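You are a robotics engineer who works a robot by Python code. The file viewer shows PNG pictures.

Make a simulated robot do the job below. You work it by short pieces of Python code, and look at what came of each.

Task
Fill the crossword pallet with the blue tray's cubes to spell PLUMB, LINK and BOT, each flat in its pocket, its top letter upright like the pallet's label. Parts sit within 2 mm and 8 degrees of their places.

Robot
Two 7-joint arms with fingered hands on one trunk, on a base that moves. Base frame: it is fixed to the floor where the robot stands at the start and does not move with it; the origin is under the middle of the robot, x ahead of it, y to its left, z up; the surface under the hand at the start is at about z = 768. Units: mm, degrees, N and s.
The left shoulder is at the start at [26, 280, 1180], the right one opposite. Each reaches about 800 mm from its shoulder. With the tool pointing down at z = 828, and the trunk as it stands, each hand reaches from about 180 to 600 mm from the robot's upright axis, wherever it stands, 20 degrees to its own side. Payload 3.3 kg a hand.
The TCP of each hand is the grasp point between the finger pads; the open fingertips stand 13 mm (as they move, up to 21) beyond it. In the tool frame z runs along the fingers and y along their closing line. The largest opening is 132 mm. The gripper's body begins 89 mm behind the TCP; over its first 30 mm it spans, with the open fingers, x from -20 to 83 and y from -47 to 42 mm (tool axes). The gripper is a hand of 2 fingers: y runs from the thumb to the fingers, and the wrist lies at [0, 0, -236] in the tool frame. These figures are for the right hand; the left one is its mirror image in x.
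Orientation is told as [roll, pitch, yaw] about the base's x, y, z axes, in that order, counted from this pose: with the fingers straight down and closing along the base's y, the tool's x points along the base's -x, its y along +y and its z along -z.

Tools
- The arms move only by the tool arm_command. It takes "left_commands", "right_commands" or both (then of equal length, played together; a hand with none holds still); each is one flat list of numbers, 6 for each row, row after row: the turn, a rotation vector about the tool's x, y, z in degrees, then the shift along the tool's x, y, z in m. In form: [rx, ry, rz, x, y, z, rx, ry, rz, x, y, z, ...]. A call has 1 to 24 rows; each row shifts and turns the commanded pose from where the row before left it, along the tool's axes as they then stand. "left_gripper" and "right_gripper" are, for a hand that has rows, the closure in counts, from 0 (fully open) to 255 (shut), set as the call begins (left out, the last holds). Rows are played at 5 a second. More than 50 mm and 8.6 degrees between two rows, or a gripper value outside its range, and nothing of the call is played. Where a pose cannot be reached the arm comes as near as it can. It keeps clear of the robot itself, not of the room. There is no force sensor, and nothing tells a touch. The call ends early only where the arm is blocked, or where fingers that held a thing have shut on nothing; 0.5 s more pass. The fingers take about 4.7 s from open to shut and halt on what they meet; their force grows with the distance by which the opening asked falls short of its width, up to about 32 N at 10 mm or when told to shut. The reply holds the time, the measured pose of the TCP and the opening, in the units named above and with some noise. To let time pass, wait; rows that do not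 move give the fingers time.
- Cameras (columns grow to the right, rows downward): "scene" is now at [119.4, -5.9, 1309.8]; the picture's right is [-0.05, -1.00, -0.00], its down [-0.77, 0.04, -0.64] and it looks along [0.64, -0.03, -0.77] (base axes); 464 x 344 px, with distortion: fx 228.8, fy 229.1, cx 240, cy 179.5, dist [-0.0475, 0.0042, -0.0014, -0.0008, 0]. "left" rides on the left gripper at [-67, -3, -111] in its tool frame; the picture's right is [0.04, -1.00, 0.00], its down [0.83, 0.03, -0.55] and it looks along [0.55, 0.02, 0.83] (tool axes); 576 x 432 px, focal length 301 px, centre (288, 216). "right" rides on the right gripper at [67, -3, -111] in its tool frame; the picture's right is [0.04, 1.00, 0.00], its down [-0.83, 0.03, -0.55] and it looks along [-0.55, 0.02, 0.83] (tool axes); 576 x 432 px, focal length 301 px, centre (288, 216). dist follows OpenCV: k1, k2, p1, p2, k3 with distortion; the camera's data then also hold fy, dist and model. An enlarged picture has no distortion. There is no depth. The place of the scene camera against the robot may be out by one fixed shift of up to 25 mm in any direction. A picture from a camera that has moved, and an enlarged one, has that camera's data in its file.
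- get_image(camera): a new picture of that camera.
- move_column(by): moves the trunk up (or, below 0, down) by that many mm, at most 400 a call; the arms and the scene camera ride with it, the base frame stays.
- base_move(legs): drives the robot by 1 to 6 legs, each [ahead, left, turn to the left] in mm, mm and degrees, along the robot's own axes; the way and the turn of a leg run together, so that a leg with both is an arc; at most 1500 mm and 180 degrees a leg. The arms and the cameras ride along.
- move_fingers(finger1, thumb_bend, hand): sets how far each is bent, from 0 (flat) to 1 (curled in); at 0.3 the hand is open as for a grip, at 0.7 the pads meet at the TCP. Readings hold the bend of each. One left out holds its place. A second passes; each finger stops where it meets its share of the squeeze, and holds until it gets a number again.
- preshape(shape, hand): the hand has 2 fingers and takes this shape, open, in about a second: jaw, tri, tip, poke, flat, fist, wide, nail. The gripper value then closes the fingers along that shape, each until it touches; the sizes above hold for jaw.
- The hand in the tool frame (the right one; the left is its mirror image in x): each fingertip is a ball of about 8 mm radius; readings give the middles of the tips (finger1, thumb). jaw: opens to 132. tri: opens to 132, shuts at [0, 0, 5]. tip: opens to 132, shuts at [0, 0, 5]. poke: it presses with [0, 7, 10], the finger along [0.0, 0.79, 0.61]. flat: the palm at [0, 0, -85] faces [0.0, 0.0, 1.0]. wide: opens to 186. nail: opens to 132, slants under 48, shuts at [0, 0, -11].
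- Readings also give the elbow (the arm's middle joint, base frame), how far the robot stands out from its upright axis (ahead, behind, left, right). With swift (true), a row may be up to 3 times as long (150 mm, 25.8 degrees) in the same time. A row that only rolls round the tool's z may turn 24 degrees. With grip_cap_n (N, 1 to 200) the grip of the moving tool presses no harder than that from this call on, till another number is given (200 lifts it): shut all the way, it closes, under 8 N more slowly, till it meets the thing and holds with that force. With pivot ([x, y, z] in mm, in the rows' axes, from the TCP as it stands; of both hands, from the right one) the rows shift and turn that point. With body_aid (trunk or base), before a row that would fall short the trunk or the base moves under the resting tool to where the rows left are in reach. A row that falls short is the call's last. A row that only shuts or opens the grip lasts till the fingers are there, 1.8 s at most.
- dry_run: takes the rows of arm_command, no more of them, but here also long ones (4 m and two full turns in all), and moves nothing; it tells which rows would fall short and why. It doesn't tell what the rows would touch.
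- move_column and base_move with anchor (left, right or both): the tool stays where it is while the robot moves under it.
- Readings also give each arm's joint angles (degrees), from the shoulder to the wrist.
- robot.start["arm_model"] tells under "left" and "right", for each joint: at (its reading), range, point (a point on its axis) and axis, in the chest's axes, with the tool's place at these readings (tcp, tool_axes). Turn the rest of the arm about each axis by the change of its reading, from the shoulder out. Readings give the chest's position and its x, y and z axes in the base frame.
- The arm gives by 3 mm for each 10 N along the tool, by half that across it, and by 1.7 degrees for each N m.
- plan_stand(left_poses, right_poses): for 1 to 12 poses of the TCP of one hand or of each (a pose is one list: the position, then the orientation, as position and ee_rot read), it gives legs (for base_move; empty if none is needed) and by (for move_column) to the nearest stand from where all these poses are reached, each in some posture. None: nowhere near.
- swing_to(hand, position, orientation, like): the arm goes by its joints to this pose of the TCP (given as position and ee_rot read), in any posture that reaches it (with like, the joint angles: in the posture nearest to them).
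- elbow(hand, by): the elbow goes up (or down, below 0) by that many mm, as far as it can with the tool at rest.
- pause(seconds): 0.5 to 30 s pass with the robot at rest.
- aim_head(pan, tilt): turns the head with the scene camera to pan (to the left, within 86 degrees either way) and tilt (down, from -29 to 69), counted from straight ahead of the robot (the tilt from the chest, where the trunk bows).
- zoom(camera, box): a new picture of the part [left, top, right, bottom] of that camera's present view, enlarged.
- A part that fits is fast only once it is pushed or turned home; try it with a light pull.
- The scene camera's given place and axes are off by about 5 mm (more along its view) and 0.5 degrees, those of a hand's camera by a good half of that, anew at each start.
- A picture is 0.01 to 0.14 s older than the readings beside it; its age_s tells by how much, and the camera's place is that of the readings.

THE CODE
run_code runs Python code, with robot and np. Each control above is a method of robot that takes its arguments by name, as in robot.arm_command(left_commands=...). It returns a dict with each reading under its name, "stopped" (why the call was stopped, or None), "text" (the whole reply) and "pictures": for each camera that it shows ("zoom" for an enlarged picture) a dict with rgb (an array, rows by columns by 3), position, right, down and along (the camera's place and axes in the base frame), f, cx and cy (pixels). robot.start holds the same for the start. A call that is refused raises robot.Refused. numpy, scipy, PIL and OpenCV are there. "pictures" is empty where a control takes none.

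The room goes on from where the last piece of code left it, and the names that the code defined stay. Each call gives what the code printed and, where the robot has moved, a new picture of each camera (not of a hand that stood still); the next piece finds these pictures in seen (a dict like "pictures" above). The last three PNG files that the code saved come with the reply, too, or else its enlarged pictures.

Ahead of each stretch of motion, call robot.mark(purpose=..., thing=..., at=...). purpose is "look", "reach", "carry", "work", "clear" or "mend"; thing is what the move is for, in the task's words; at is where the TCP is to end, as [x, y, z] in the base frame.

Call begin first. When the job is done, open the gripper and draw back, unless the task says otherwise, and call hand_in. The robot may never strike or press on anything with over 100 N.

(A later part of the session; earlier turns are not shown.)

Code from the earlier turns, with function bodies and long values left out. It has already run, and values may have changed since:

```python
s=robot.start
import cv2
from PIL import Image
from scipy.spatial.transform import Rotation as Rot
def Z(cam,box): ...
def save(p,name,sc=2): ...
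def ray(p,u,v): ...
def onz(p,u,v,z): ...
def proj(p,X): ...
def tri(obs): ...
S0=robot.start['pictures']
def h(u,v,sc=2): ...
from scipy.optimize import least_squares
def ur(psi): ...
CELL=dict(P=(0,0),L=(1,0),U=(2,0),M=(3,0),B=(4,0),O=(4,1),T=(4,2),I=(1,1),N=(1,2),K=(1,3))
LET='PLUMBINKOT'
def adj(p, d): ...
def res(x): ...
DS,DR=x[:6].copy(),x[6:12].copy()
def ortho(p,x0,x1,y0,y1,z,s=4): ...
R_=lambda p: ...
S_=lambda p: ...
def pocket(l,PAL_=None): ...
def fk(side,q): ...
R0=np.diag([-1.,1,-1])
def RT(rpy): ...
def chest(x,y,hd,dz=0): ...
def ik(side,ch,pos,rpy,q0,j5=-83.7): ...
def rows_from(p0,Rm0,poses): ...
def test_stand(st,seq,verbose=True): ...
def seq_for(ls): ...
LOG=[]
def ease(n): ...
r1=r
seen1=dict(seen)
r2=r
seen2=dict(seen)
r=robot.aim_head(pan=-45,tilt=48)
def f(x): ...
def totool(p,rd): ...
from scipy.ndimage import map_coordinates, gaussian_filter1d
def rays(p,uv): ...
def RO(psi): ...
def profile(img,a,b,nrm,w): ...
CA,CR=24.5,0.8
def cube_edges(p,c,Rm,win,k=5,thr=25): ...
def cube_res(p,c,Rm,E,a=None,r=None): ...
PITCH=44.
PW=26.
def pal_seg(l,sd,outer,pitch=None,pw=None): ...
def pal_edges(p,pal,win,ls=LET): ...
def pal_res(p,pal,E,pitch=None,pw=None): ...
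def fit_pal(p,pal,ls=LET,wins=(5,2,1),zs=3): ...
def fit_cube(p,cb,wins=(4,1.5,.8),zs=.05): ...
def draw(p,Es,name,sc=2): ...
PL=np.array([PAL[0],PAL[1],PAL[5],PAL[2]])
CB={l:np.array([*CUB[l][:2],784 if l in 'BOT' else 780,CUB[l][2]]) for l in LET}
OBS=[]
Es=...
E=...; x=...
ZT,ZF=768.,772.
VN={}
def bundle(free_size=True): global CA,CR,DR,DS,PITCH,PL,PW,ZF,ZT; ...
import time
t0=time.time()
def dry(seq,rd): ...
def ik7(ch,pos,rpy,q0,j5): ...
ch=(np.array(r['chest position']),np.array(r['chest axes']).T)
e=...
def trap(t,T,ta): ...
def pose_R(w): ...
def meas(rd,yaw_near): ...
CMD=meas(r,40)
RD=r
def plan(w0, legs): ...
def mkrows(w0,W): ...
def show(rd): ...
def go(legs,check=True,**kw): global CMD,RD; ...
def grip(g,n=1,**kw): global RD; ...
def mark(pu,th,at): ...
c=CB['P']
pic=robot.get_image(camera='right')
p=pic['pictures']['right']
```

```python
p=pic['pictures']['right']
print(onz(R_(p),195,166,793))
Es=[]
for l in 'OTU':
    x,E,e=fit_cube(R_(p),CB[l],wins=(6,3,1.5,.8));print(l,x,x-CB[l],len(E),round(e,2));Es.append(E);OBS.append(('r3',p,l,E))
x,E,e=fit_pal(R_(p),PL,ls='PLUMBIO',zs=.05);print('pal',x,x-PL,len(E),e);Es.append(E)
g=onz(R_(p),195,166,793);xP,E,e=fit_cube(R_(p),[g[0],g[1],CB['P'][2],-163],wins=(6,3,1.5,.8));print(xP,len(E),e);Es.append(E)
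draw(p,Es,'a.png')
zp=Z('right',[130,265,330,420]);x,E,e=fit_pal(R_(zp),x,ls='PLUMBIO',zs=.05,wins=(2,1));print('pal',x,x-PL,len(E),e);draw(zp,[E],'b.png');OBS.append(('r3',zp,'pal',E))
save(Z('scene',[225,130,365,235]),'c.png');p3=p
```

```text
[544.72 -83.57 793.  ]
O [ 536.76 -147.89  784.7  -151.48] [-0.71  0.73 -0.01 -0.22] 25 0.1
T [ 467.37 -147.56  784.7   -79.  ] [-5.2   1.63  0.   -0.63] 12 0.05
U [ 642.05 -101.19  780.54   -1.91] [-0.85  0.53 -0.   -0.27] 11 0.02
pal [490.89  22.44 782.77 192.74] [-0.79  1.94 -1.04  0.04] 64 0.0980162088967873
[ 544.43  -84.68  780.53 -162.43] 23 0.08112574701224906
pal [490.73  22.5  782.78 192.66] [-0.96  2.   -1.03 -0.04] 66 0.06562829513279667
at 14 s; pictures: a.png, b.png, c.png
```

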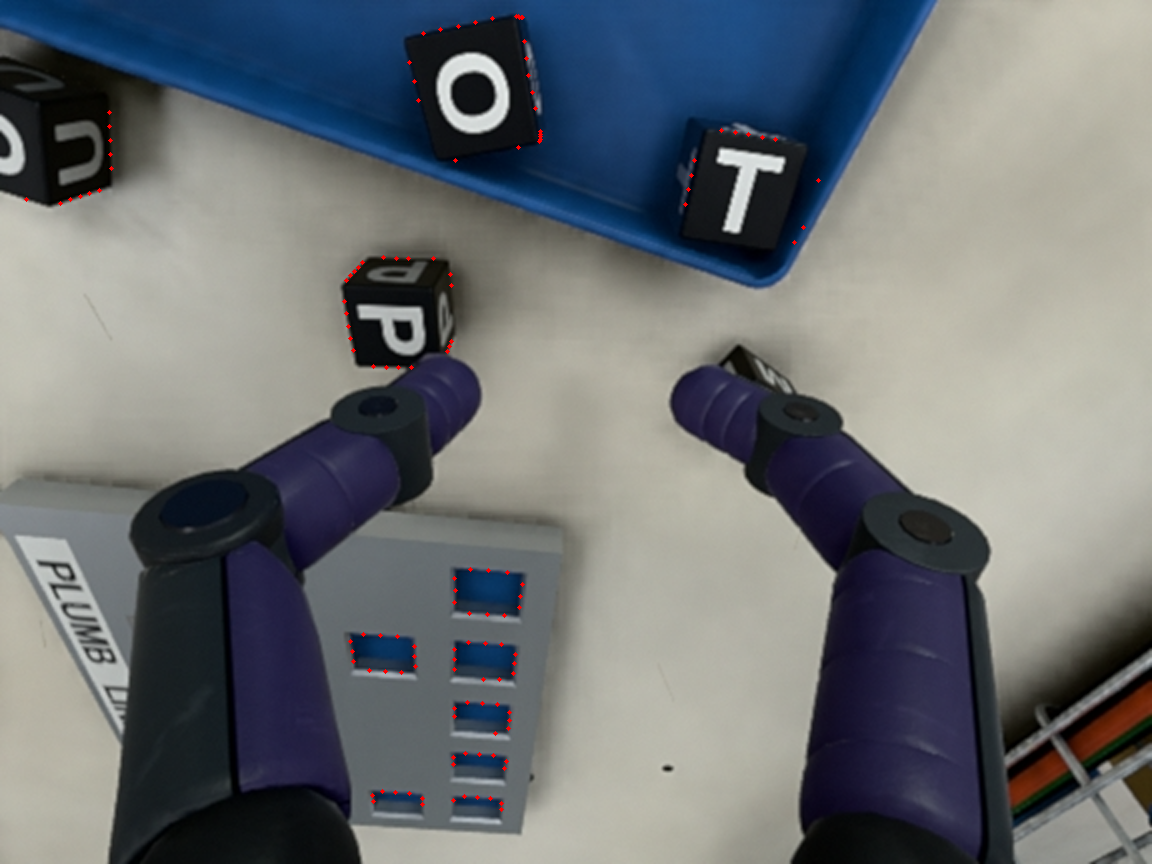

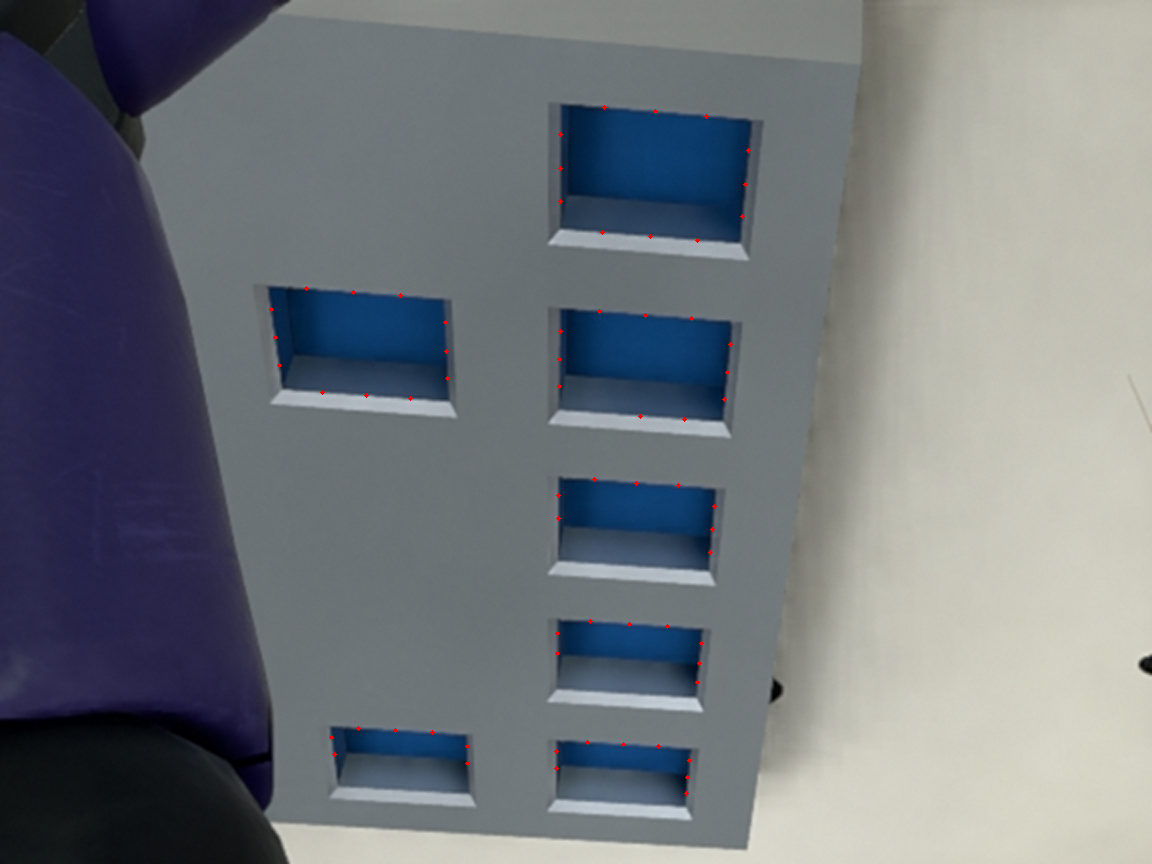

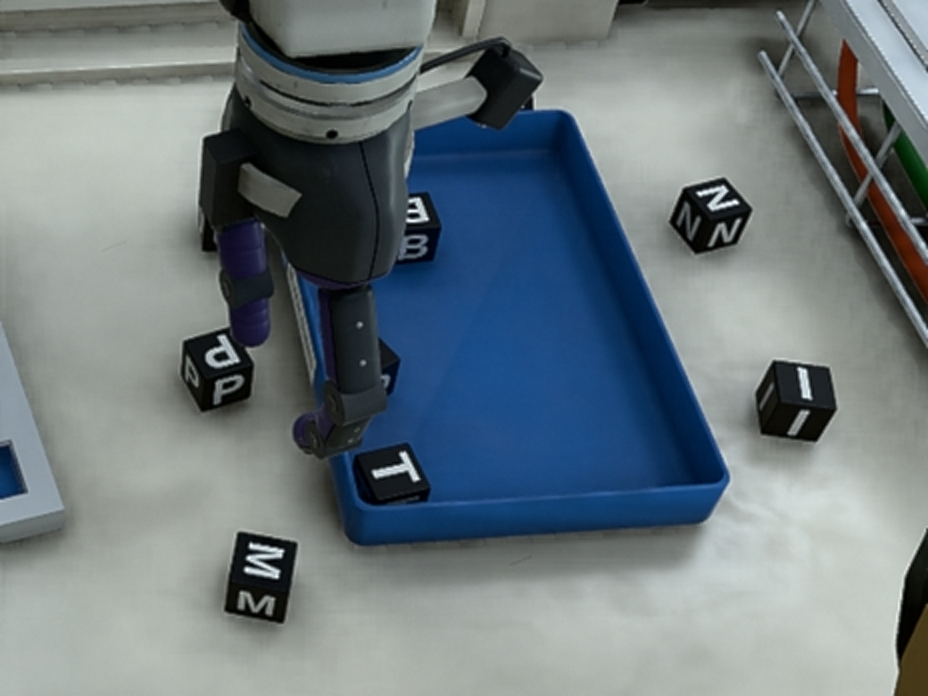

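```python
OBS=[o for o in OBS if not(o[2]=='T' and o[0] in('r3','r0'))]
x,E,e=fit_cube(R_(p3),CB['T']+[-.7,.7,0,0],wins=(1,.7));print(x,len(E),e);OBS.append(('r3',p3,'T',E))
bundle()
xP,E,e=fit_cube(R_(p3),[*xP[:2],ZT+CA/2,xP[3]],wins=(3,1.5,.8));print(xP,len(E),e)
zP=Z('right',[150,120,246,192]);xP,E,e=fit_cube(R_(zP),xP,wins=(1.5,.6));print(xP,len(E),e)
so=least_squares(lambda x:cube_res(R_(zP),np.array([x[0],x[1],ZT+x[3]/2]),RO(x[2]),E,x[3],x[4]),[xP[0],xP[1],xP[3],CA,CR],loss='cauchy',f_scale=.1);print(so.x,np.median(np.abs(so.fun)))
draw(zP,[E],'a.png')
zT=Z('right',[310,45,430,150]);save(zT,'b.png')
save(ortho(R_(p3),430,580,-200,-60,ZF+CA,6),'c.png',1)
for l in LET:print(l,CB[l])
```

```text
[ 458.82 -148.07  784.7   -88.58] 2 6.37362882471848e-08
DR [ 1.17 -0.95 -0.99 -0.19 -0.28 -0.05] [0.45 0.93 1.41 0.05 0.08 0.11]
PL [490.97  20.62 784.   192.67] [0.54 0.48 1.6  0.12]
ZT,ZF,CA,CR,PW,PITCH [768.29 772.41  24.64   0.87  26.5   43.91] [1.59 1.59 0.07 0.11 0.08 0.08]
{'r0': [-0.1, -0.05, 0.02, 0.0, 0.04, -0.05], 'r1': [0.05, -0.03, 0.12, 0.02, -0.02, 0.0], 'r2': [0.13, 0.02, 0.03, -0.0, -0.04, 0.05], 'r3': [-0.03, 0.03, -0.18, -0.03, -0.0, -0.01]}
[ 544.4   -85.33  780.6  -162.36] 22 0.06493202702733214
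[ 544.32  -85.15  780.61 -162.23] 24 0.039285864054918296
[ 544.27  -85.19 -162.71   24.89    1.25] 0.006392254701328426
P [ 496.39 -103.98  780.61 -162.81]
L [ 718.35 -131.91  780.61  101.58]
U [ 642.21 -101.69  780.61   -1.67]
M [ 434.31  -89.51  780.61 -106.83]
B [ 624.03 -188.63  784.73 -176.32]
I [ 508.88 -341.6   780.61  166.03]
N [ 626.82 -343.55  780.61  -75.57]
K [ 708.8  -259.87  780.61  168.11]
O [ 536.79 -148.54  784.73 -151.36]
T [ 471.91 -149.14  784.73  -78.74]
at 14 s; pictures: a.png, b.png, c.png
```

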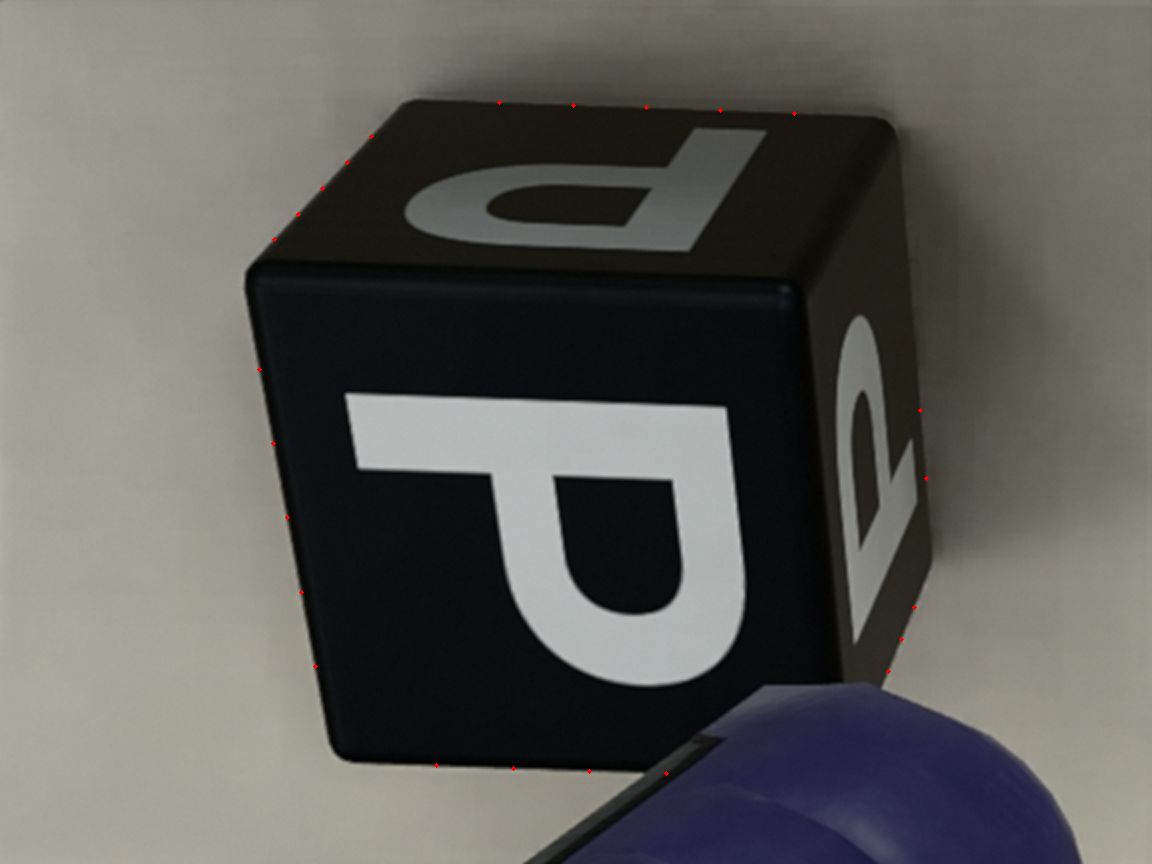

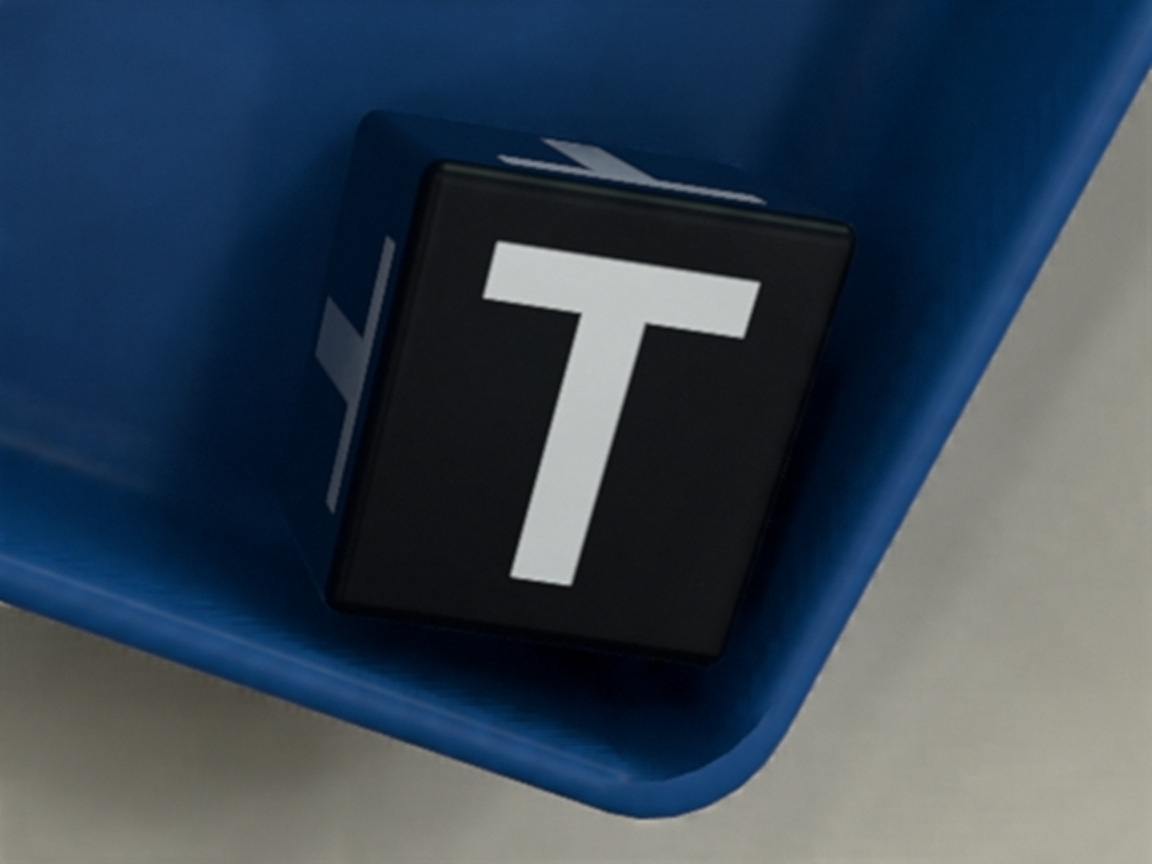

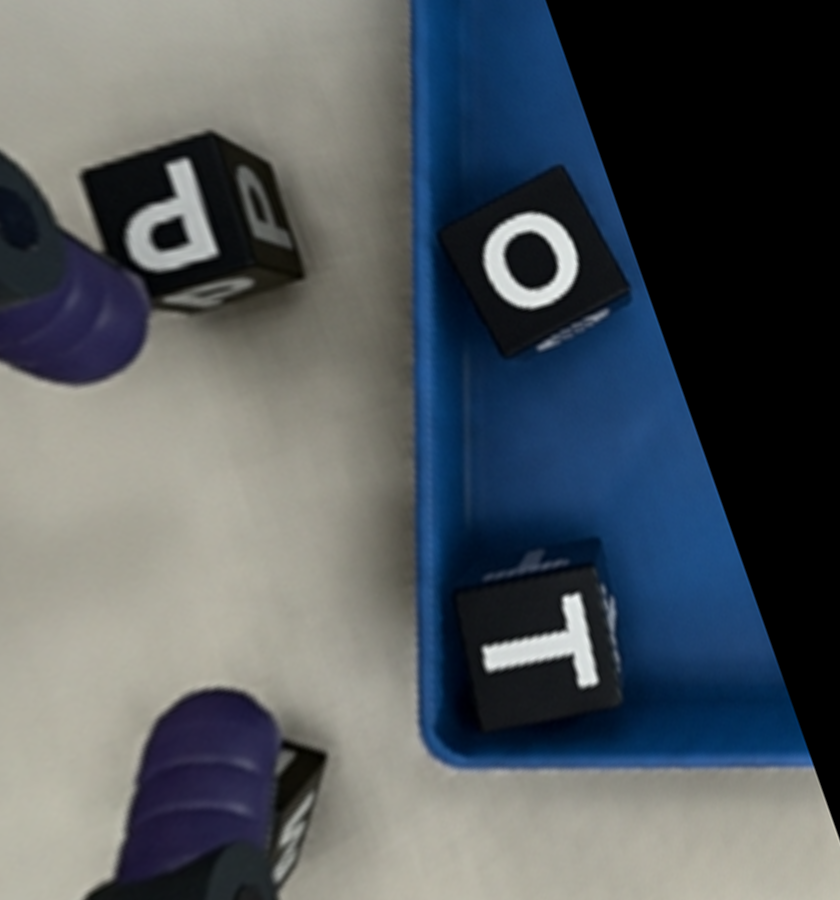

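```python
OBS=[o for o in OBS if not(o[2]=='T' and o[0]=='r3')]
CA,CR,PW,PITCH=24.95,1.25,26.55,44.
ZT,ZF=768.,772.;PL=PL.copy();PL[2]=783.8;PL[1]-=.15
for l in LET:CB[l][2]=(ZF if l in 'BOT' else ZT)+12.5
CB['P']=np.array([544.3,-85.2,780.5,-162.6])
def zoom_at(X,half,cam='right'):
    p=RD['pictures'][cam] if cam in RD['pictures'] else robot.get_image(camera=cam)['pictures'][cam]
    u,v=proj(R_(p) if cam=='right' else p,X)[0];w=max(half*p['f']/((X-p['position'])@p['along']),30);H,W=p['rgb'].shape[:2]
    return Z(cam,[max(u-w*4/3,0),max(v-w,0),min(u+w*4/3,W),min(v+w,H)])
def look_cube(l,name='a.png',wins=(4,1.5,.7)):
    z=zoom_at(CB[l][:3],32);x,E,e=fit_cube(R_(z),CB[l],wins=wins);print('cube',l,x,'moved',x-CB[l],len(E),round(e,3));draw(z,[E],name,1)
    ok=len(E)>=14 and e<.15 and np.abs(x-CB[l])[:2].max()<3.5
    if ok:CB[l]=x
    return ok
def err(): return meas(RD,CMD[5])-CMD
c=CB['P'];mark('reach','cube P',[c[0],c[1],790.5])
go([(np.array([c[0],c[1],818,0,0,107.4])-err(),20,0)])
assert look_cube('P')
```

```text
t 15.7 meas [543.4 -84.9 817.9  -0.1  -0.3 107.8] err [-1.57  1.38  1.7  -0.2  -0.1   0.4 ] grip 41.2 [[0.4, 28.7, 5.6], [0.5, -29.2, 4.8]] q [ 106.   59. -125.  103.  -66.    2.  -24.] chest [9.8, 5.0, 1178.5]  
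Traceback (most recent call last):
  File "code21", line 12, in look_cube
    z=zoom_at(CB[l][:3],32);x,E,e=fit_cube(R_(z),CB[l],wins=wins);print('cube',l,x,'moved',x-CB[l],len(E),round(e,3));draw(z,[E],name,1)
                                  ~~~~~~~~^^^^^^^^^^^^^^^^^^^^^^^
  File "code15", line 75, in fit_cube
    x=least_squares(lambda x:np.r_[cube_res(p,x[:3],RO(x[3]),E),(x[2]-z0)*.15/zs],x,loss='cauchy',f_scale=w/5).x
      ~~~~~~~~~~~~~^^^^^^^^^^^^^^^^^^^^^^^^^^^^^^^^^^^^^^^^^^^^^^^^^^^^^^^^^^^^^^^^^^^^^^^^^^^^^^^^^^^^^^^^^^^
  File "code15", line 75, in <lambda>
    x=least_squares(lambda x:np.r_[cube_res(p,x[:3],RO(x[3]),E),(x[2]-z0)*.15/zs],x,loss='cauchy',f_scale=w/5).x
                                   ~~~~~~~~^^^^^^^^^^^^^^^^^^^^
  File "code15", line 33, in cube_res
    V=c+(SG*(a/2-r))@Rm.T;A=V[E[:,0].astype(int)];B=V[E[:,1].astype(int)];d=rays(p,E[:,2:4])
                              ~^^^^^
IndexError: too many indices for array: array is 1-dimensional, but 2 were indexed
at 16 s; pictures: scene, right, 088_zoom.png
```

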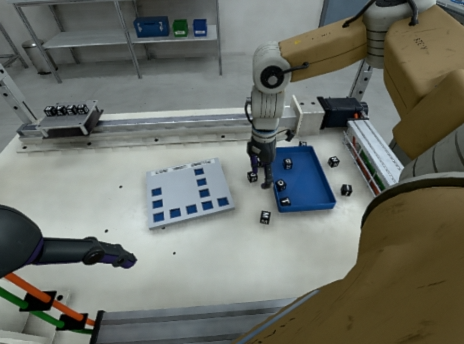

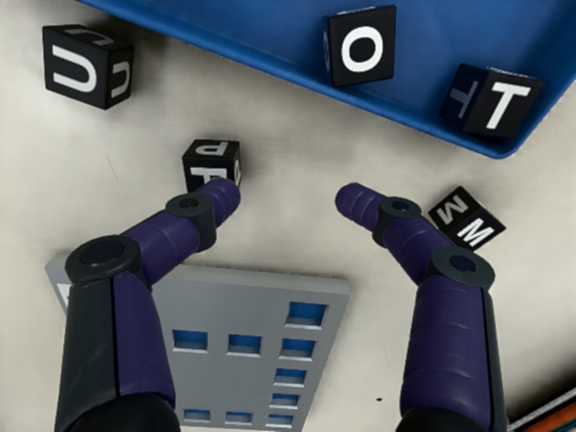

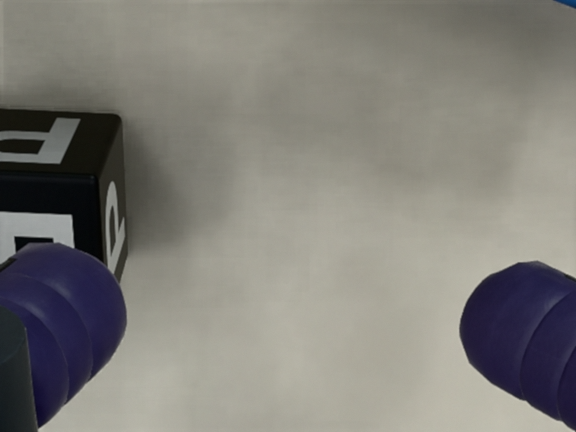

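```python
p=seen['right'];g=onz(R_(p),211,166,793);print(g)
u_,r_=ur(-162.6);CB['P'][:2]=(g+r_*12)[:2]
look_cube('P',wins=(6,3,1.5,.7))
for i in range(2):
    RD=robot.pause(seconds=1.0);show(RD)
    try: look_cube('P',wins=(6,3,1.5,.7))
    except Exception as e: print('lost',e)
save(robot.get_image(camera='right')['pictures']['right'],'b.png')
```

```text
[580.99 -80.05 793.  ]
cube P [ 580.13  -71.83  780.5  -163.  ] moved [ 2.73 -3.23 -0.   -0.4 ] 17 0.026
t 16.7 meas [543.3 -85.1 818.   -0.1  -0.3 107.6] err [-1.67  1.18  1.8  -0.2  -0.1   0.2 ] grip 41.2 [[0.4, 28.7, 5.6], [0.5, -29.2, 4.8]] q [ 106.   59. -125.  104.  -66.    2.  -24.] chest [9.7, 5.0, 1178.5]  
cube P [ 580.61  -71.1   780.5  -162.8 ] moved [ 0.48  0.73 -0.    0.2 ] 18 0.008
t 17.7 meas [543.3 -85.1 818.   -0.1  -0.3 107.6] err [-1.67  1.18  1.8  -0.2  -0.1   0.2 ] grip 41.2 [[0.4, 28.7, 5.6], [0.5, -29.2, 4.8]] q [ 106.   59. -125.  104.  -66.    2.  -24.] chest [9.7, 5.0, 1178.5]  
cube P [ 580.61  -71.2   780.49 -162.79] moved [ 0.   -0.1  -0.    0.01] 18 0.01
at 18 s; pictures: scene, a.png, b.png
```

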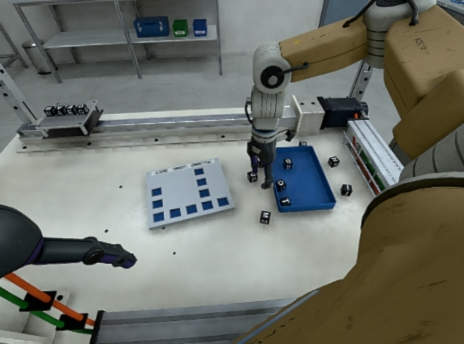

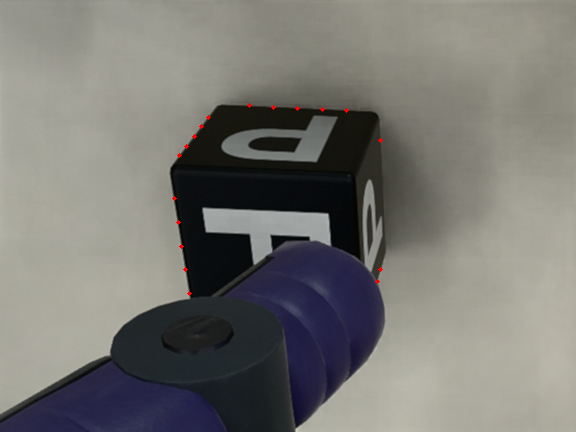

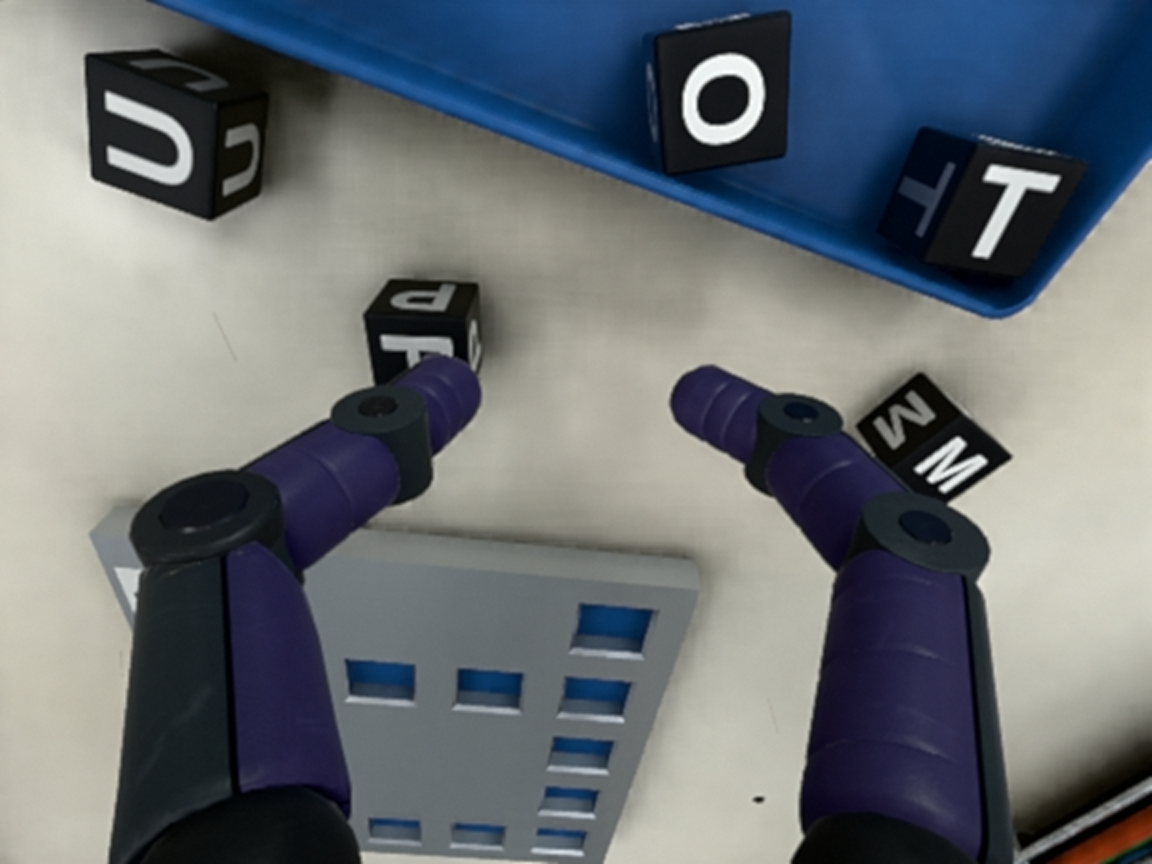

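```python
zp=Z('right',[150,265,370,430]);x,E,e=fit_pal(R_(zp),PL,ls='PLUMBINOT',zs=3,wins=(3,1.5,.8));print('pal',x,x-PL,len(E),e);OBS.append(('r4',zp,'pal',E))
look_cube('U');look_cube('O')
c=CB['P'];mark('reach','cube P',[c[0],c[1],790.5])
e0=err();e0[3:]=0
go([(np.array([c[0],c[1],816,0,0,107.2])-e0,20,0)])
assert look_cube('P')
c=CB['P'];e0=err();e0[3:]=0
go([(np.array([c[0],c[1],790.5,0,0,c[3]+270])-e0,14,0)])
look_cube('P')
```

```text
pal [490.99  21.   784.   192.61] [ 0.02  0.53  0.2  -0.06] 71 0.06376262482054074
cube U [ 642.31 -101.84  780.5    -1.67] moved [ 0.1  -0.16  0.    0.  ] 23 0.014
cube O [ 536.28 -148.68  784.49 -149.61] moved [-0.51 -0.14 -0.01  1.75] 24 0.208
t 19.0 meas [583.2 -70.7 815.   -0.2  -0.3 107.3] err [ 0.92  1.67  0.8  -0.2  -0.3   0.1 ] grip 41.2 [[0.4, 28.7, 5.6], [0.5, -29.2, 4.8]] q [ 104.   54. -125.   91.  -65.    7.  -30.] chest [9.9, 5.1, 1178.5]  
cube P [ 581.59  -71.98  780.48 -162.81] moved [ 0.98 -0.78 -0.02 -0.02] 30 0.065
t 20.3 meas [581.5 -72.1 791.6  -0.3  -0.3 107.3] err [ 0.83  1.56  1.9  -0.3  -0.3   0.11] grip 41.2 [[0.4, 28.7, 5.6], [0.5, -29.2, 4.8]] q [ 100.   53. -125.   89.  -62.    5.  -31.] chest [9.9, 5.1, 1178.5]  
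cube P [ 579.87  -69.85  780.48 -162.7 ] moved [-1.72  2.13  0.01  0.12] 30 0.033
at 20 s; pictures: scene, right, a.png
```

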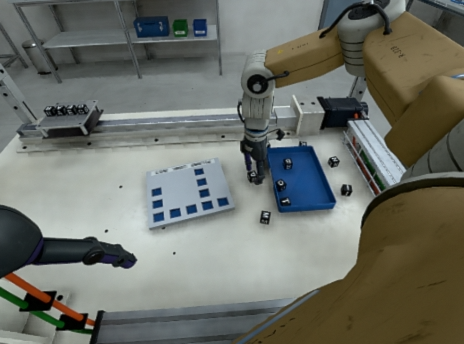

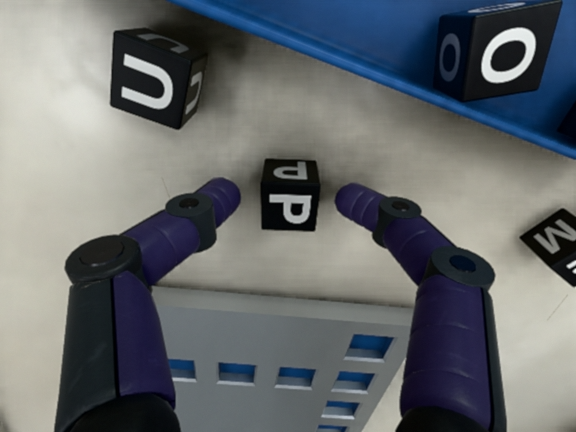

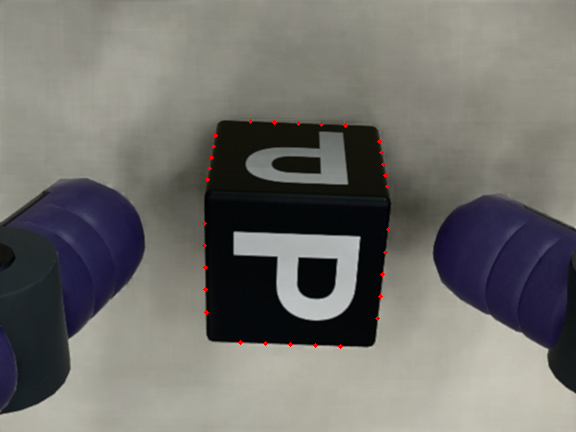

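```python
z=zoom_at(CB['P'][:3],26);x,E,e=fit_cube(R_(z),CB['P'],wins=(2,.7),zs=30);print('P',x,len(E),e)
z=zoom_at(CB['U'][:3],32);x,E,e=fit_cube(R_(z),CB['U'],wins=(5,2,.7),zs=30);print('U',x,x-CB['U'],len(E),e)
zp=Z('right',[160,290,410,432]);x,E,e=fit_pal(R_(zp),PL,ls='PLUMINK',zs=30,wins=(4,1.5,.8));print('pal',x,x-PL,len(E),e)
for i in range(3):
    p=robot.get_image(camera='right')['pictures']['right'];t=totool(p,RD);print(p['position'],t['position'],p['age_s'])
```

```text
P [ 579.9   -69.98  780.76 -162.69] 30 0.025691114301416462
U [ 641.54 -100.76  781.1    -1.42] [-0.77  1.09  0.59  0.25] 20 0.004202611943780354
pal [490.29  22.01 784.37 192.79] [-0.67  1.54  0.57  0.12] 49 0.057087332452930184
[ 603.4 -134.1  902.1] [  65.13   -3.05 -110.83] 0.026
[ 603.4 -134.1  902.1] [  65.13   -3.05 -110.83] 0.026
[ 603.4 -134.1  902.1] [  65.13   -3.05 -110.83] 0.026
at 20 s; pictures: 115_zoom.png, 117_zoom.png, 118_zoom.png
```

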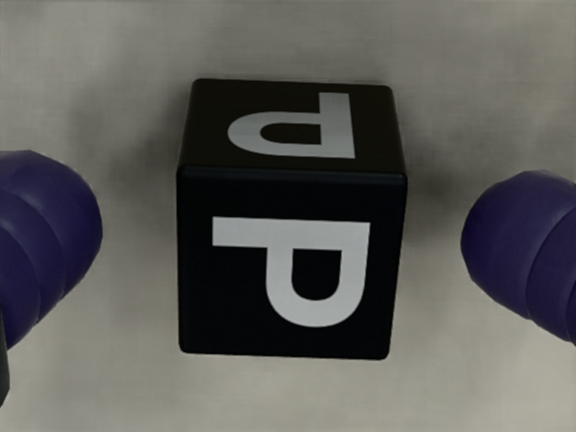

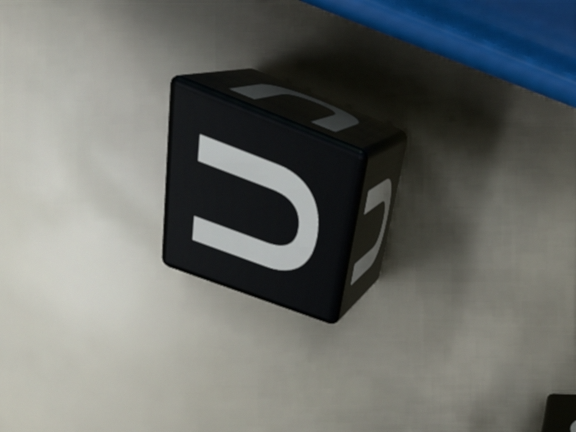

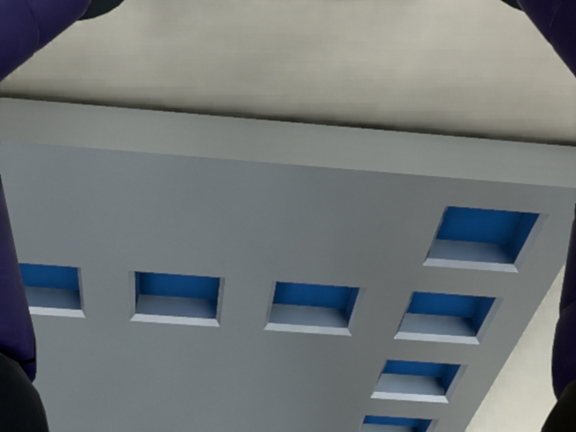

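```python
grip(255,grip_cap_n=10)
def nice_axes(p):
    C=np.c_[p['right'],p['down'],p['along']];U,_,Vt=np.linalg.svd(C);return U@Vt
tt=[totool(S0['right'],s),totool(seen1['right'],r1),totool(seen2['right'],r2),totool(RD['pictures']['right'],RD)]
print([t['position'] for t in tt])
Ct=nice_axes({k:np.mean([t[k] for t in tt],0) for k in('right','down','along')})
CAMT=adj(dict(position=np.mean([t['position'] for t in tt],0),right=Ct[:,0],down=Ct[:,1],along=Ct[:,2]),DR);print(CAMT)
def T_(p):
    q=dict(p);q.update({k:CAMT[k] for k in('position','right','down','along')});return q
def in_hand(c0,R0_,name='a.png',wins=(3,1.2,.6)):
    z=Z('right',[218,140,362,248]);p=T_(z);x=np.r_[c0,0,0,0]
    Rx=lambda x:Rot.from_rotvec(np.radians(x[3:])).as_matrix()@R0_
    for w in wins:
        E=cube_edges(p,x[:3],Rx(x),w,k=8)
        # leave out points next to the purple fingers
        im=z['rgb'].astype(int);pur=((im[...,2]>im[...,1]+14)&(im[...,0]>im[...,1]+2)).astype(np.uint8);pur=cv2.dilate(cv2.erode(pur,np.ones((3,3))),np.ones((13,13)))
        E=E[pur[E[:,3].astype(int),E[:,2].astype(int)]==0]
        x=least_squares(lambda x:np.r_[cube_res(p,x[:3],Rx(x),E),x[3:]*.004],x,loss='cauchy',f_scale=w/5).x
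    print('in hand',x,len(E),np.median(np.abs(cube_res(p,x[:3],Rx(x),E))).round(3));draw(z,[E],name,1)
    return x[:3],Rx(x)
def hand_guess(l):
    m=meas(RD,CMD[5]);Rm=pose_R(CMD);c=Rm.T@(CB[l][:3]-m[:3]);c[1]=0;return c,Rm.T@RO(CB[l][3])
HG=hand_guess('P');H=in_hand(*HG)
```

```text
t 21.6 meas [581.5 -72.1 791.7  -0.3  -0.3 107.3] err [ 0.83  1.56  2.   -0.3  -0.3   0.11] grip 22.0 [[0.0, 19.6, 5.0], [-0.2, -18.4, 3.8]] q [ 100.   53. -125.   89.  -62.    5.  -31.] chest [9.9, 5.1, 1178.5]  
Traceback (most recent call last):
  File "code25", line 5, in <module>
    tt=[totool(S0['right'],s),totool(seen1['right'],r1),totool(seen2['right'],r2),totool(RD['pictures']['right'],RD)]
                                                                                         ~~~~~~~~~~~~~~^^^^^^^^^
KeyError: 'right'
at 22 s; pictures: scene, right
```

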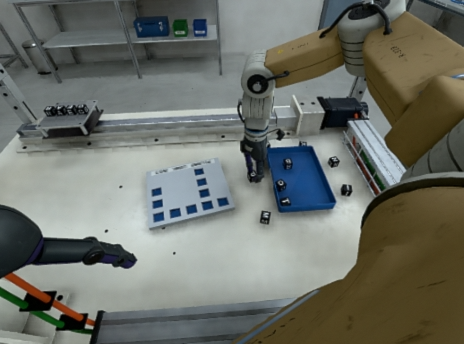

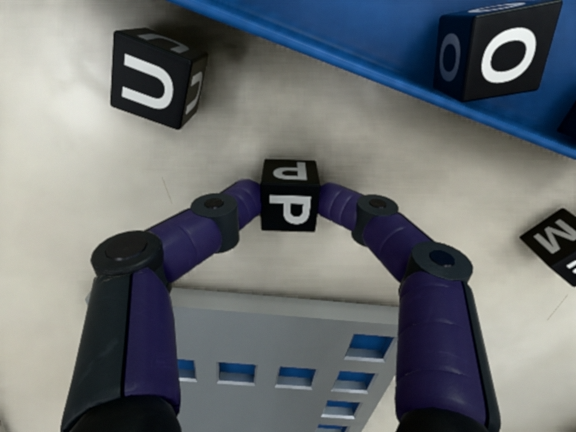

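```python
tt=[totool(S0['right'],s),totool(seen1['right'],r1),totool(seen2['right'],r2),totool(seen['right'],RD)]
print([t['position'] for t in tt])
Ct=nice_axes({k:np.mean([t[k] for t in tt],0) for k in('right','down','along')})
CAMT=adj(dict(position=np.mean([t['position'] for t in tt],0),right=Ct[:,0],down=Ct[:,1],along=Ct[:,2]),DR);print(CAMT)
def T_(p):
    q=dict(p);q.update({k:CAMT[k] for k in('position','right','down','along')});return q
def W_(p,w):
    Rm=pose_R(w);q=dict(p);q.update({k:Rm@CAMT[k] for k in('right','down','along')});q['position']=w[:3]+Rm@CAMT['position'];return q
def nopurple(z,E,k=13):
    im=cv2.GaussianBlur(z['rgb'],(5,5),1).astype(int);pur=((im[...,2]>im[...,1]+14)&(im[...,0]>im[...,1]+2)).astype(np.uint8);pur=cv2.dilate(cv2.erode(pur,np.ones((5,5))),np.ones((k+4,k+4)))
    return E[pur[E[:,-1].astype(int),E[:,-2].astype(int)]==0]
def in_hand(c0,R0_,name='a.png',wins=(3,1.2,.6)):
    z=Z('right',[218,140,362,248]);p=T_(z);x=np.r_[c0,0,0,0]
    Rx=lambda x:Rot.from_rotvec(np.radians(x[3:])).as_matrix()@R0_
    for w in wins:
        E=nopurple(z,cube_edges(p,x[:3],Rx(x),w,k=8))
        x=least_squares(lambda x:np.r_[cube_res(p,x[:3],Rx(x),E),x[3:]*.02],x,loss='cauchy',f_scale=w/5).x
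    print('in hand',x,len(E),np.median(np.abs(cube_res(p,x[:3],Rx(x),E))).round(3));draw(z,[E],name,1)
    return x[:3],Rx(x)
def hand_guess(l):
    m=meas(RD,CMD[5]);Rm=pose_R(CMD);c=Rm.T@(CB[l][:3]-m[:3]);c[1]=0;return c,Rm.T@RO(CB[l][3])
def PK(l): return PL[:3]+RO(PL[3])@np.array([CELL[l][0],-CELL[l][1],0.])*PITCH
def place_pose(l,H,gap,yaw_near):
    # TCP pose that holds the cube upright with its underside gap mm above the pocket floor
    Rm=RO(PL[3])@H[1].T;c=PK(l)+[0,0,-8+12.5+gap];e=Rot.from_matrix(Rm@R0).as_euler('xyz',degrees=True);e[2]+=360*round((yaw_near-e[2])/360)
    return np.r_[c-Rm@H[0],e]
HG=hand_guess('P');print(HG[0]);H=in_hand(*HG)
tg=place_pose('P',(H[0],HG[1]),17,102);print(tg)
assert np.linalg.norm(H[0]-HG[0])<2.5
mark('carry','cube P',tg-[0,0,16,0,0,0])
up=CMD+[0,0,40,0,0,0]
go([(up,18,0),(np.r_[tg[:2],up[2],tg[3:]],35,2),(tg,14,2)])
H=in_hand(*HG)
```

```text
[array([  65.29,   -2.  , -109.99]), array([  65.99,   -3.61, -110.69]), array([  67.32,   -2.67, -110.67]), array([  65.16,   -3.15, -110.83])]
{'position': array([  67.32,   -1.74, -110.84]), 'right': array([0.04, 1.  , 0.  ]), 'down': array([-0.83,  0.03, -0.56]), 'along': array([-0.56,  0.02,  0.83])}
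[-2.63  0.   11.22]
in hand [-2.    1.05 10.65  0.06  1.42  0.06] 37 0.009
[492.43  18.75 815.95   0.     0.   102.55]
t 24.2 meas [492.8  21.6 818.2  -0.2  -0.2 102.6] err [ 0.37  2.85  2.25 -0.2  -0.2   0.05] grip 22.0 [[0.0, 19.6, 5.0], [-0.2, -18.4, 3.8]] q [ 100.   40. -117.  102.  -68.    1.   -1.] chest [10.4, 5.9, 1180.6]  
in hand [-1.76  1.04 10.3   0.14  0.46  0.04] 36 0.005
at 24 s; pictures: scene, right, a.png
```

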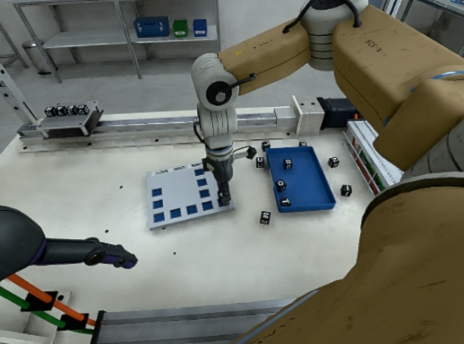

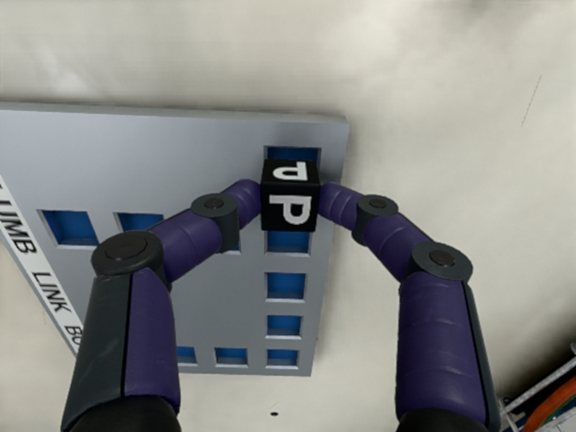

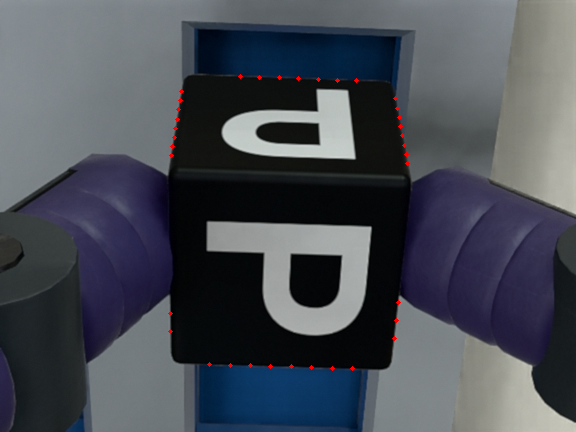

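```python
def pal_edges2(p,pal,win,ls=LET):
    # near sides: outer edge of the chamfer; other sides: its inner edge
    Rm=RO(pal[3]);o=np.array(pal[:3]);out=[]
    for l in ls:
        for sd in range(4):
            m,t,n=pal_seg(l,sd,0);v=Rm.T@(p['position']-o)-m;outer=int(v@n>.25*v[2]);m,t,n=pal_seg(l,sd,outer)
            M=o+Rm@m
            if (M-p['position'])@p['along']<30:continue
            for s0,s1 in((-11,-7),(-6,-2),(2,6),(7,11)):
                A,B,C=proj(p,[M+Rm@t*s0,M+Rm@t*s1,M+Rm@t*s0+Rm@n]);tt=(B-A)/np.linalg.norm(B-A);nn=np.array([tt[1],-tt[0]]);sc=nn@(C-A)
                if sc<0:nn=-nn;sc=-sc
                ss,pr=profile(p['rgb'],A,B,nn,win*sc+4)
                if ss is None:continue
                L=pr[:,0];sat=(pr[:,2]-pr[:,0])/(pr[:,2]+pr[:,0]+1);g=gaussian_filter1d(L,2.5,order=1)
                cand=[q for q in range(12,len(ss)-12) if g[q]>=g[q-1] and g[q]>g[q+1] and L[q+8]-L[q-8]>16 and sat[q-12]>.25 and sat[q+10]<.4 and pr[q-12,1]>pr[q-12,0]+5 and pr[q-12,2]>pr[q-12,0]+18]
                if not cand:continue
                q=max(cand,key=lambda q:g[q]) if outer else cand[0];d=.5*(g[q-1]-g[q+1])/(g[q-1]-2*g[q]+g[q+1])
                out.append([*CELL[l],*n[:2],outer,*((A+B)/2+nn*(ss[q]+.25*d))])
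    return np.array(out).reshape(-1,7)
DONE=[];TLOG=[]
def true_pose(name='b.png',wins=(4,1.5,.7)):
    ps=[robot.get_image(camera='right')['pictures']['right'],Z('right',[168,105,408,285])]
    m=meas(RD,CMD[5]);w=m.copy();ls=[l for l in LET if l not in DONE]
    for win in wins:
        Es=[nopurple(p,pal_edges2(W_(p,w),PL,win,ls),7) for p in ps]
        f=lambda w:np.concatenate([pal_res(W_(p,w),PL,E) for p,E in zip(ps,Es) if len(E)])
        w=least_squares(lambda w:np.r_[f(w),(w-m)*[.03,.03,.03,.5,.5,.5]],w,loss='cauchy',f_scale=win/5).x
    print('true',w,'true-cmd',w-CMD,'true-meas',w-m,[len(E) for E in Es],np.median(np.abs(f(w))).round(3))
    ims=[]
    for p,E in zip(ps,Es):
        im=p['rgb'].copy()
        for u,v in E[:,-2:]:cv2.circle(im,(int(round(u)),int(round(v))),1,(255,0,0),-1)
        ims.append(im)
    Image.fromarray(np.hstack(ims)).save(name);TLOG.append((CMD.copy(),m,w.copy()))
    return w
w=true_pose()
HP=(H[0],HG[1]);tg=place_pose('P',HP,10.5,102);d=tg-w;print('d',d);d[3:5]=0
assert np.abs(d[:2]).max()<4.5
go([(CMD+d,10,0)])
w=true_pose();print('left to go',place_pose('P',HP,0,102)-w)
```

```text
true [493.66  18.23 819.28  -0.06  -0.15 102.69] true-cmd [ 1.23 -0.51  3.33 -0.06 -0.15  0.14] true-meas [ 0.86 -3.37  1.08  0.14  0.05  0.09] [101, 25] 0.157
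d [ -1.29   0.74 -10.18   0.06   0.15  -0.14]
t 25.3 meas [491.2  21.  807.6  -0.2  -0.2 102.6] err [ 0.07  1.51  1.83 -0.2  -0.2   0.19] grip 22.0 [[0.0, 19.6, 5.0], [-0.2, -18.4, 3.8]] q [  98.   40. -117.  102.  -66.    0.   -1.] chest [10.4, 6.0, 1180.6]  
true [491.68  19.26 807.89   0.    -0.23 102.79] true-cmd [ 0.54 -0.23  2.12  0.   -0.23  0.38] true-meas [ 0.48 -1.74  0.29  0.2  -0.03  0.19] [103, 20] 0.158
left to go [ 0.69 -0.28 -9.29 -0.    0.23 -0.24]
at 25 s; pictures: scene, right, b.png
```

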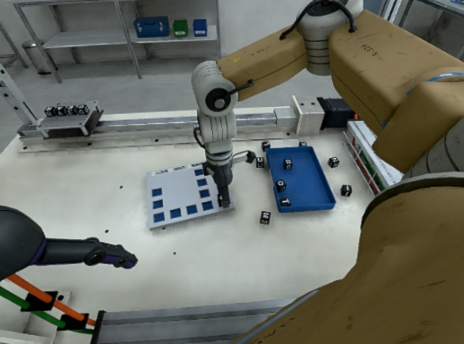

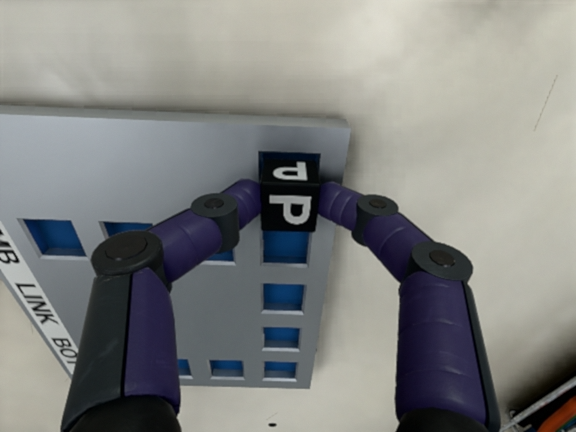

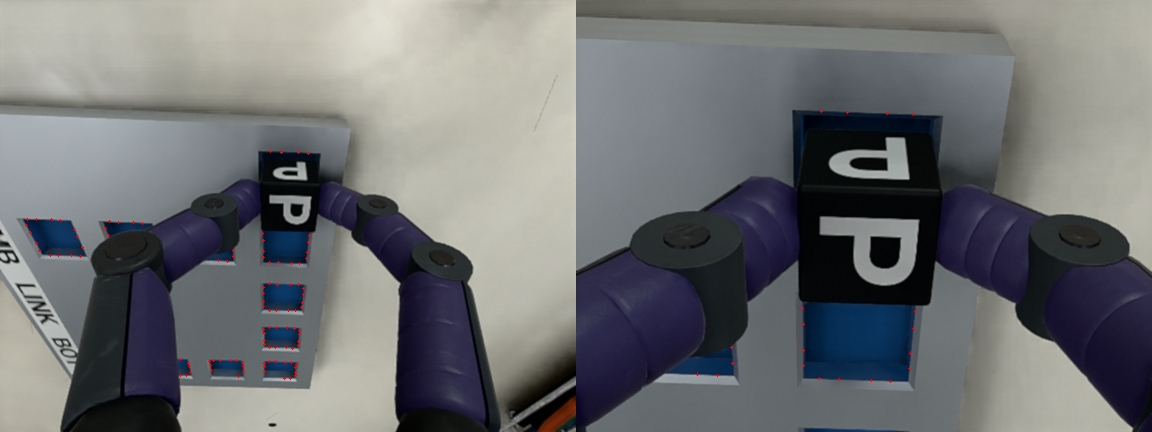

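```python
def true_pose(name='b.png',wins=(4,1.5,.7),verbose=False):
    m=meas(RD,CMD[5]);w=(m+CMD)/2;w[2]=m[2];ls=[l for l in LET if l not in DONE]
    full=W_(dict(f=301.1,cx=288,cy=216),w);ps=[]
    uv=[(l,proj(full,PK(l))[0]) for l in ls if (PK(l)-full['position'])@full['along']>40]
    uv=[(l,q) for l,q in uv if -10<q[0]<586 and -10<q[1]<442]
    for l,q in uv:
        hw=22*301/((PK(l)-full['position'])@full['along'])
        ps.append((l,Z('right',[max(q[0]-hw*4/3,0),max(q[1]-hw,0),min(q[0]+hw*4/3,576),min(q[1]+hw,432)])))
    for l,p in ps:
        p['rgb']=cv2.resize(p['rgb'],None,fx=.5,fy=.5,interpolation=cv2.INTER_AREA);p['f']/=2;p['cx']=(p['cx']+.5)/2-.5;p['cy']=(p['cy']+.5)/2-.5
    for win in wins:
        Es=[nopurple(p,pal_edges2(W_(p,w),PL,win,l),7) for l,p in ps]
        f=lambda w:np.concatenate([pal_res(W_(p,w),PL,E) for (l,p),E in zip(ps,Es) if len(E)])
        so=least_squares(lambda w:np.r_[f(w),(w-m)*[.03,.03,.03,.5,.5,.5]],w,loss='cauchy',f_scale=win/5);w=so.x
    print('true',w,'true-cmd',w-CMD,'true-meas',(w-m)[:3],{l:len(E) for (l,p),E in zip(ps,Es)},np.median(np.abs(f(w))).round(3))
    if verbose:
        EE=np.vstack(Es);rs=f(w)
        for key in {tuple(e[2:5]) for e in EE}:print(key,np.median(rs[(EE[:,2:5]==key).all(1)]).round(2))
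    ims=[]
    for (l,p),E in zip(ps,Es):
        im=p['rgb'].copy()
        for u,v in E[:,-2:]:cv2.circle(im,(int(round(u)),int(round(v))),2,(255,0,0),-1)
        ims.append(cv2.resize(im,(192,144),interpolation=cv2.INTER_AREA))
    ims+=[np.zeros_like(ims[0])]*(-len(ims)%5)
    Image.fromarray(np.vstack([np.hstack(ims[i:i+5]) for i in range(0,len(ims),5)])).save(name);TLOG.append((CMD.copy(),m,w.copy()))
    return w
w=true_pose(verbose=True);d=place_pose('P',HP,.6,102)-w;print('d',d);d[3:]=0
assert np.abs(d[:2]).max()<1.3
go([(CMD+d,6,0)])
H2=in_hand(*HP);w=true_pose();print('left to go',place_pose('P',(H2[0],HP[1]),0,102)-w)
```

```text
true [491.62  19.58 807.28  -0.19  -0.16 102.71] true-cmd [ 0.49  0.09  1.51 -0.19 -0.16  0.3 ] true-meas [ 0.42 -1.42 -0.32] {'P': 4, 'L': 11, 'U': 16, 'M': 15, 'B': 10, 'I': 5, 'N': 6, 'K': 16, 'O': 12, 'T': 4} 0.023
(np.float64(-1.0), np.float64(0.0), np.float64(1.0)) -0.02
(np.float64(0.0), np.float64(1.0), np.float64(0.0)) -0.01
(np.float64(0.0), np.float64(-1.0), np.float64(0.0)) -0.02
(np.float64(1.0), np.float64(0.0), np.float64(0.0)) -0.05
(np.float64(0.0), np.float64(1.0), np.float64(1.0)) -0.07
d [ 0.75 -0.61 -8.08  0.19  0.16 -0.15]
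t 26.1 meas [491.8  19.3 799.9  -0.1  -0.3 102.7] err [-0.08  0.42  2.22 -0.1  -0.3   0.29] grip 22.0 [[0.0, 19.6, 5.0], [-0.2, -18.4, 3.8]] q [  97.   40. -118.  101.  -65.   -1.   -2.] chest [10.4, 6.0, 1180.6]  
in hand [  7.58  -1.59  -6.44   0.53 -23.86   0.41] 26 0.009
true [492.58  17.52 799.17  -0.19  -0.25 102.75] true-cmd [ 0.69 -1.37  1.49 -0.19 -0.25  0.35] true-meas [ 0.78 -1.78 -0.73] {'P': 0, 'L': 14, 'U': 16, 'M': 11, 'B': 10, 'I': 7, 'N': 3, 'K': 16, 'O': 12, 'T': 4} 0.027
left to go [ -4.81  10.   -17.31   0.19   0.25  -0.2 ]
at 26 s; pictures: scene, right, a.png, b.png
```

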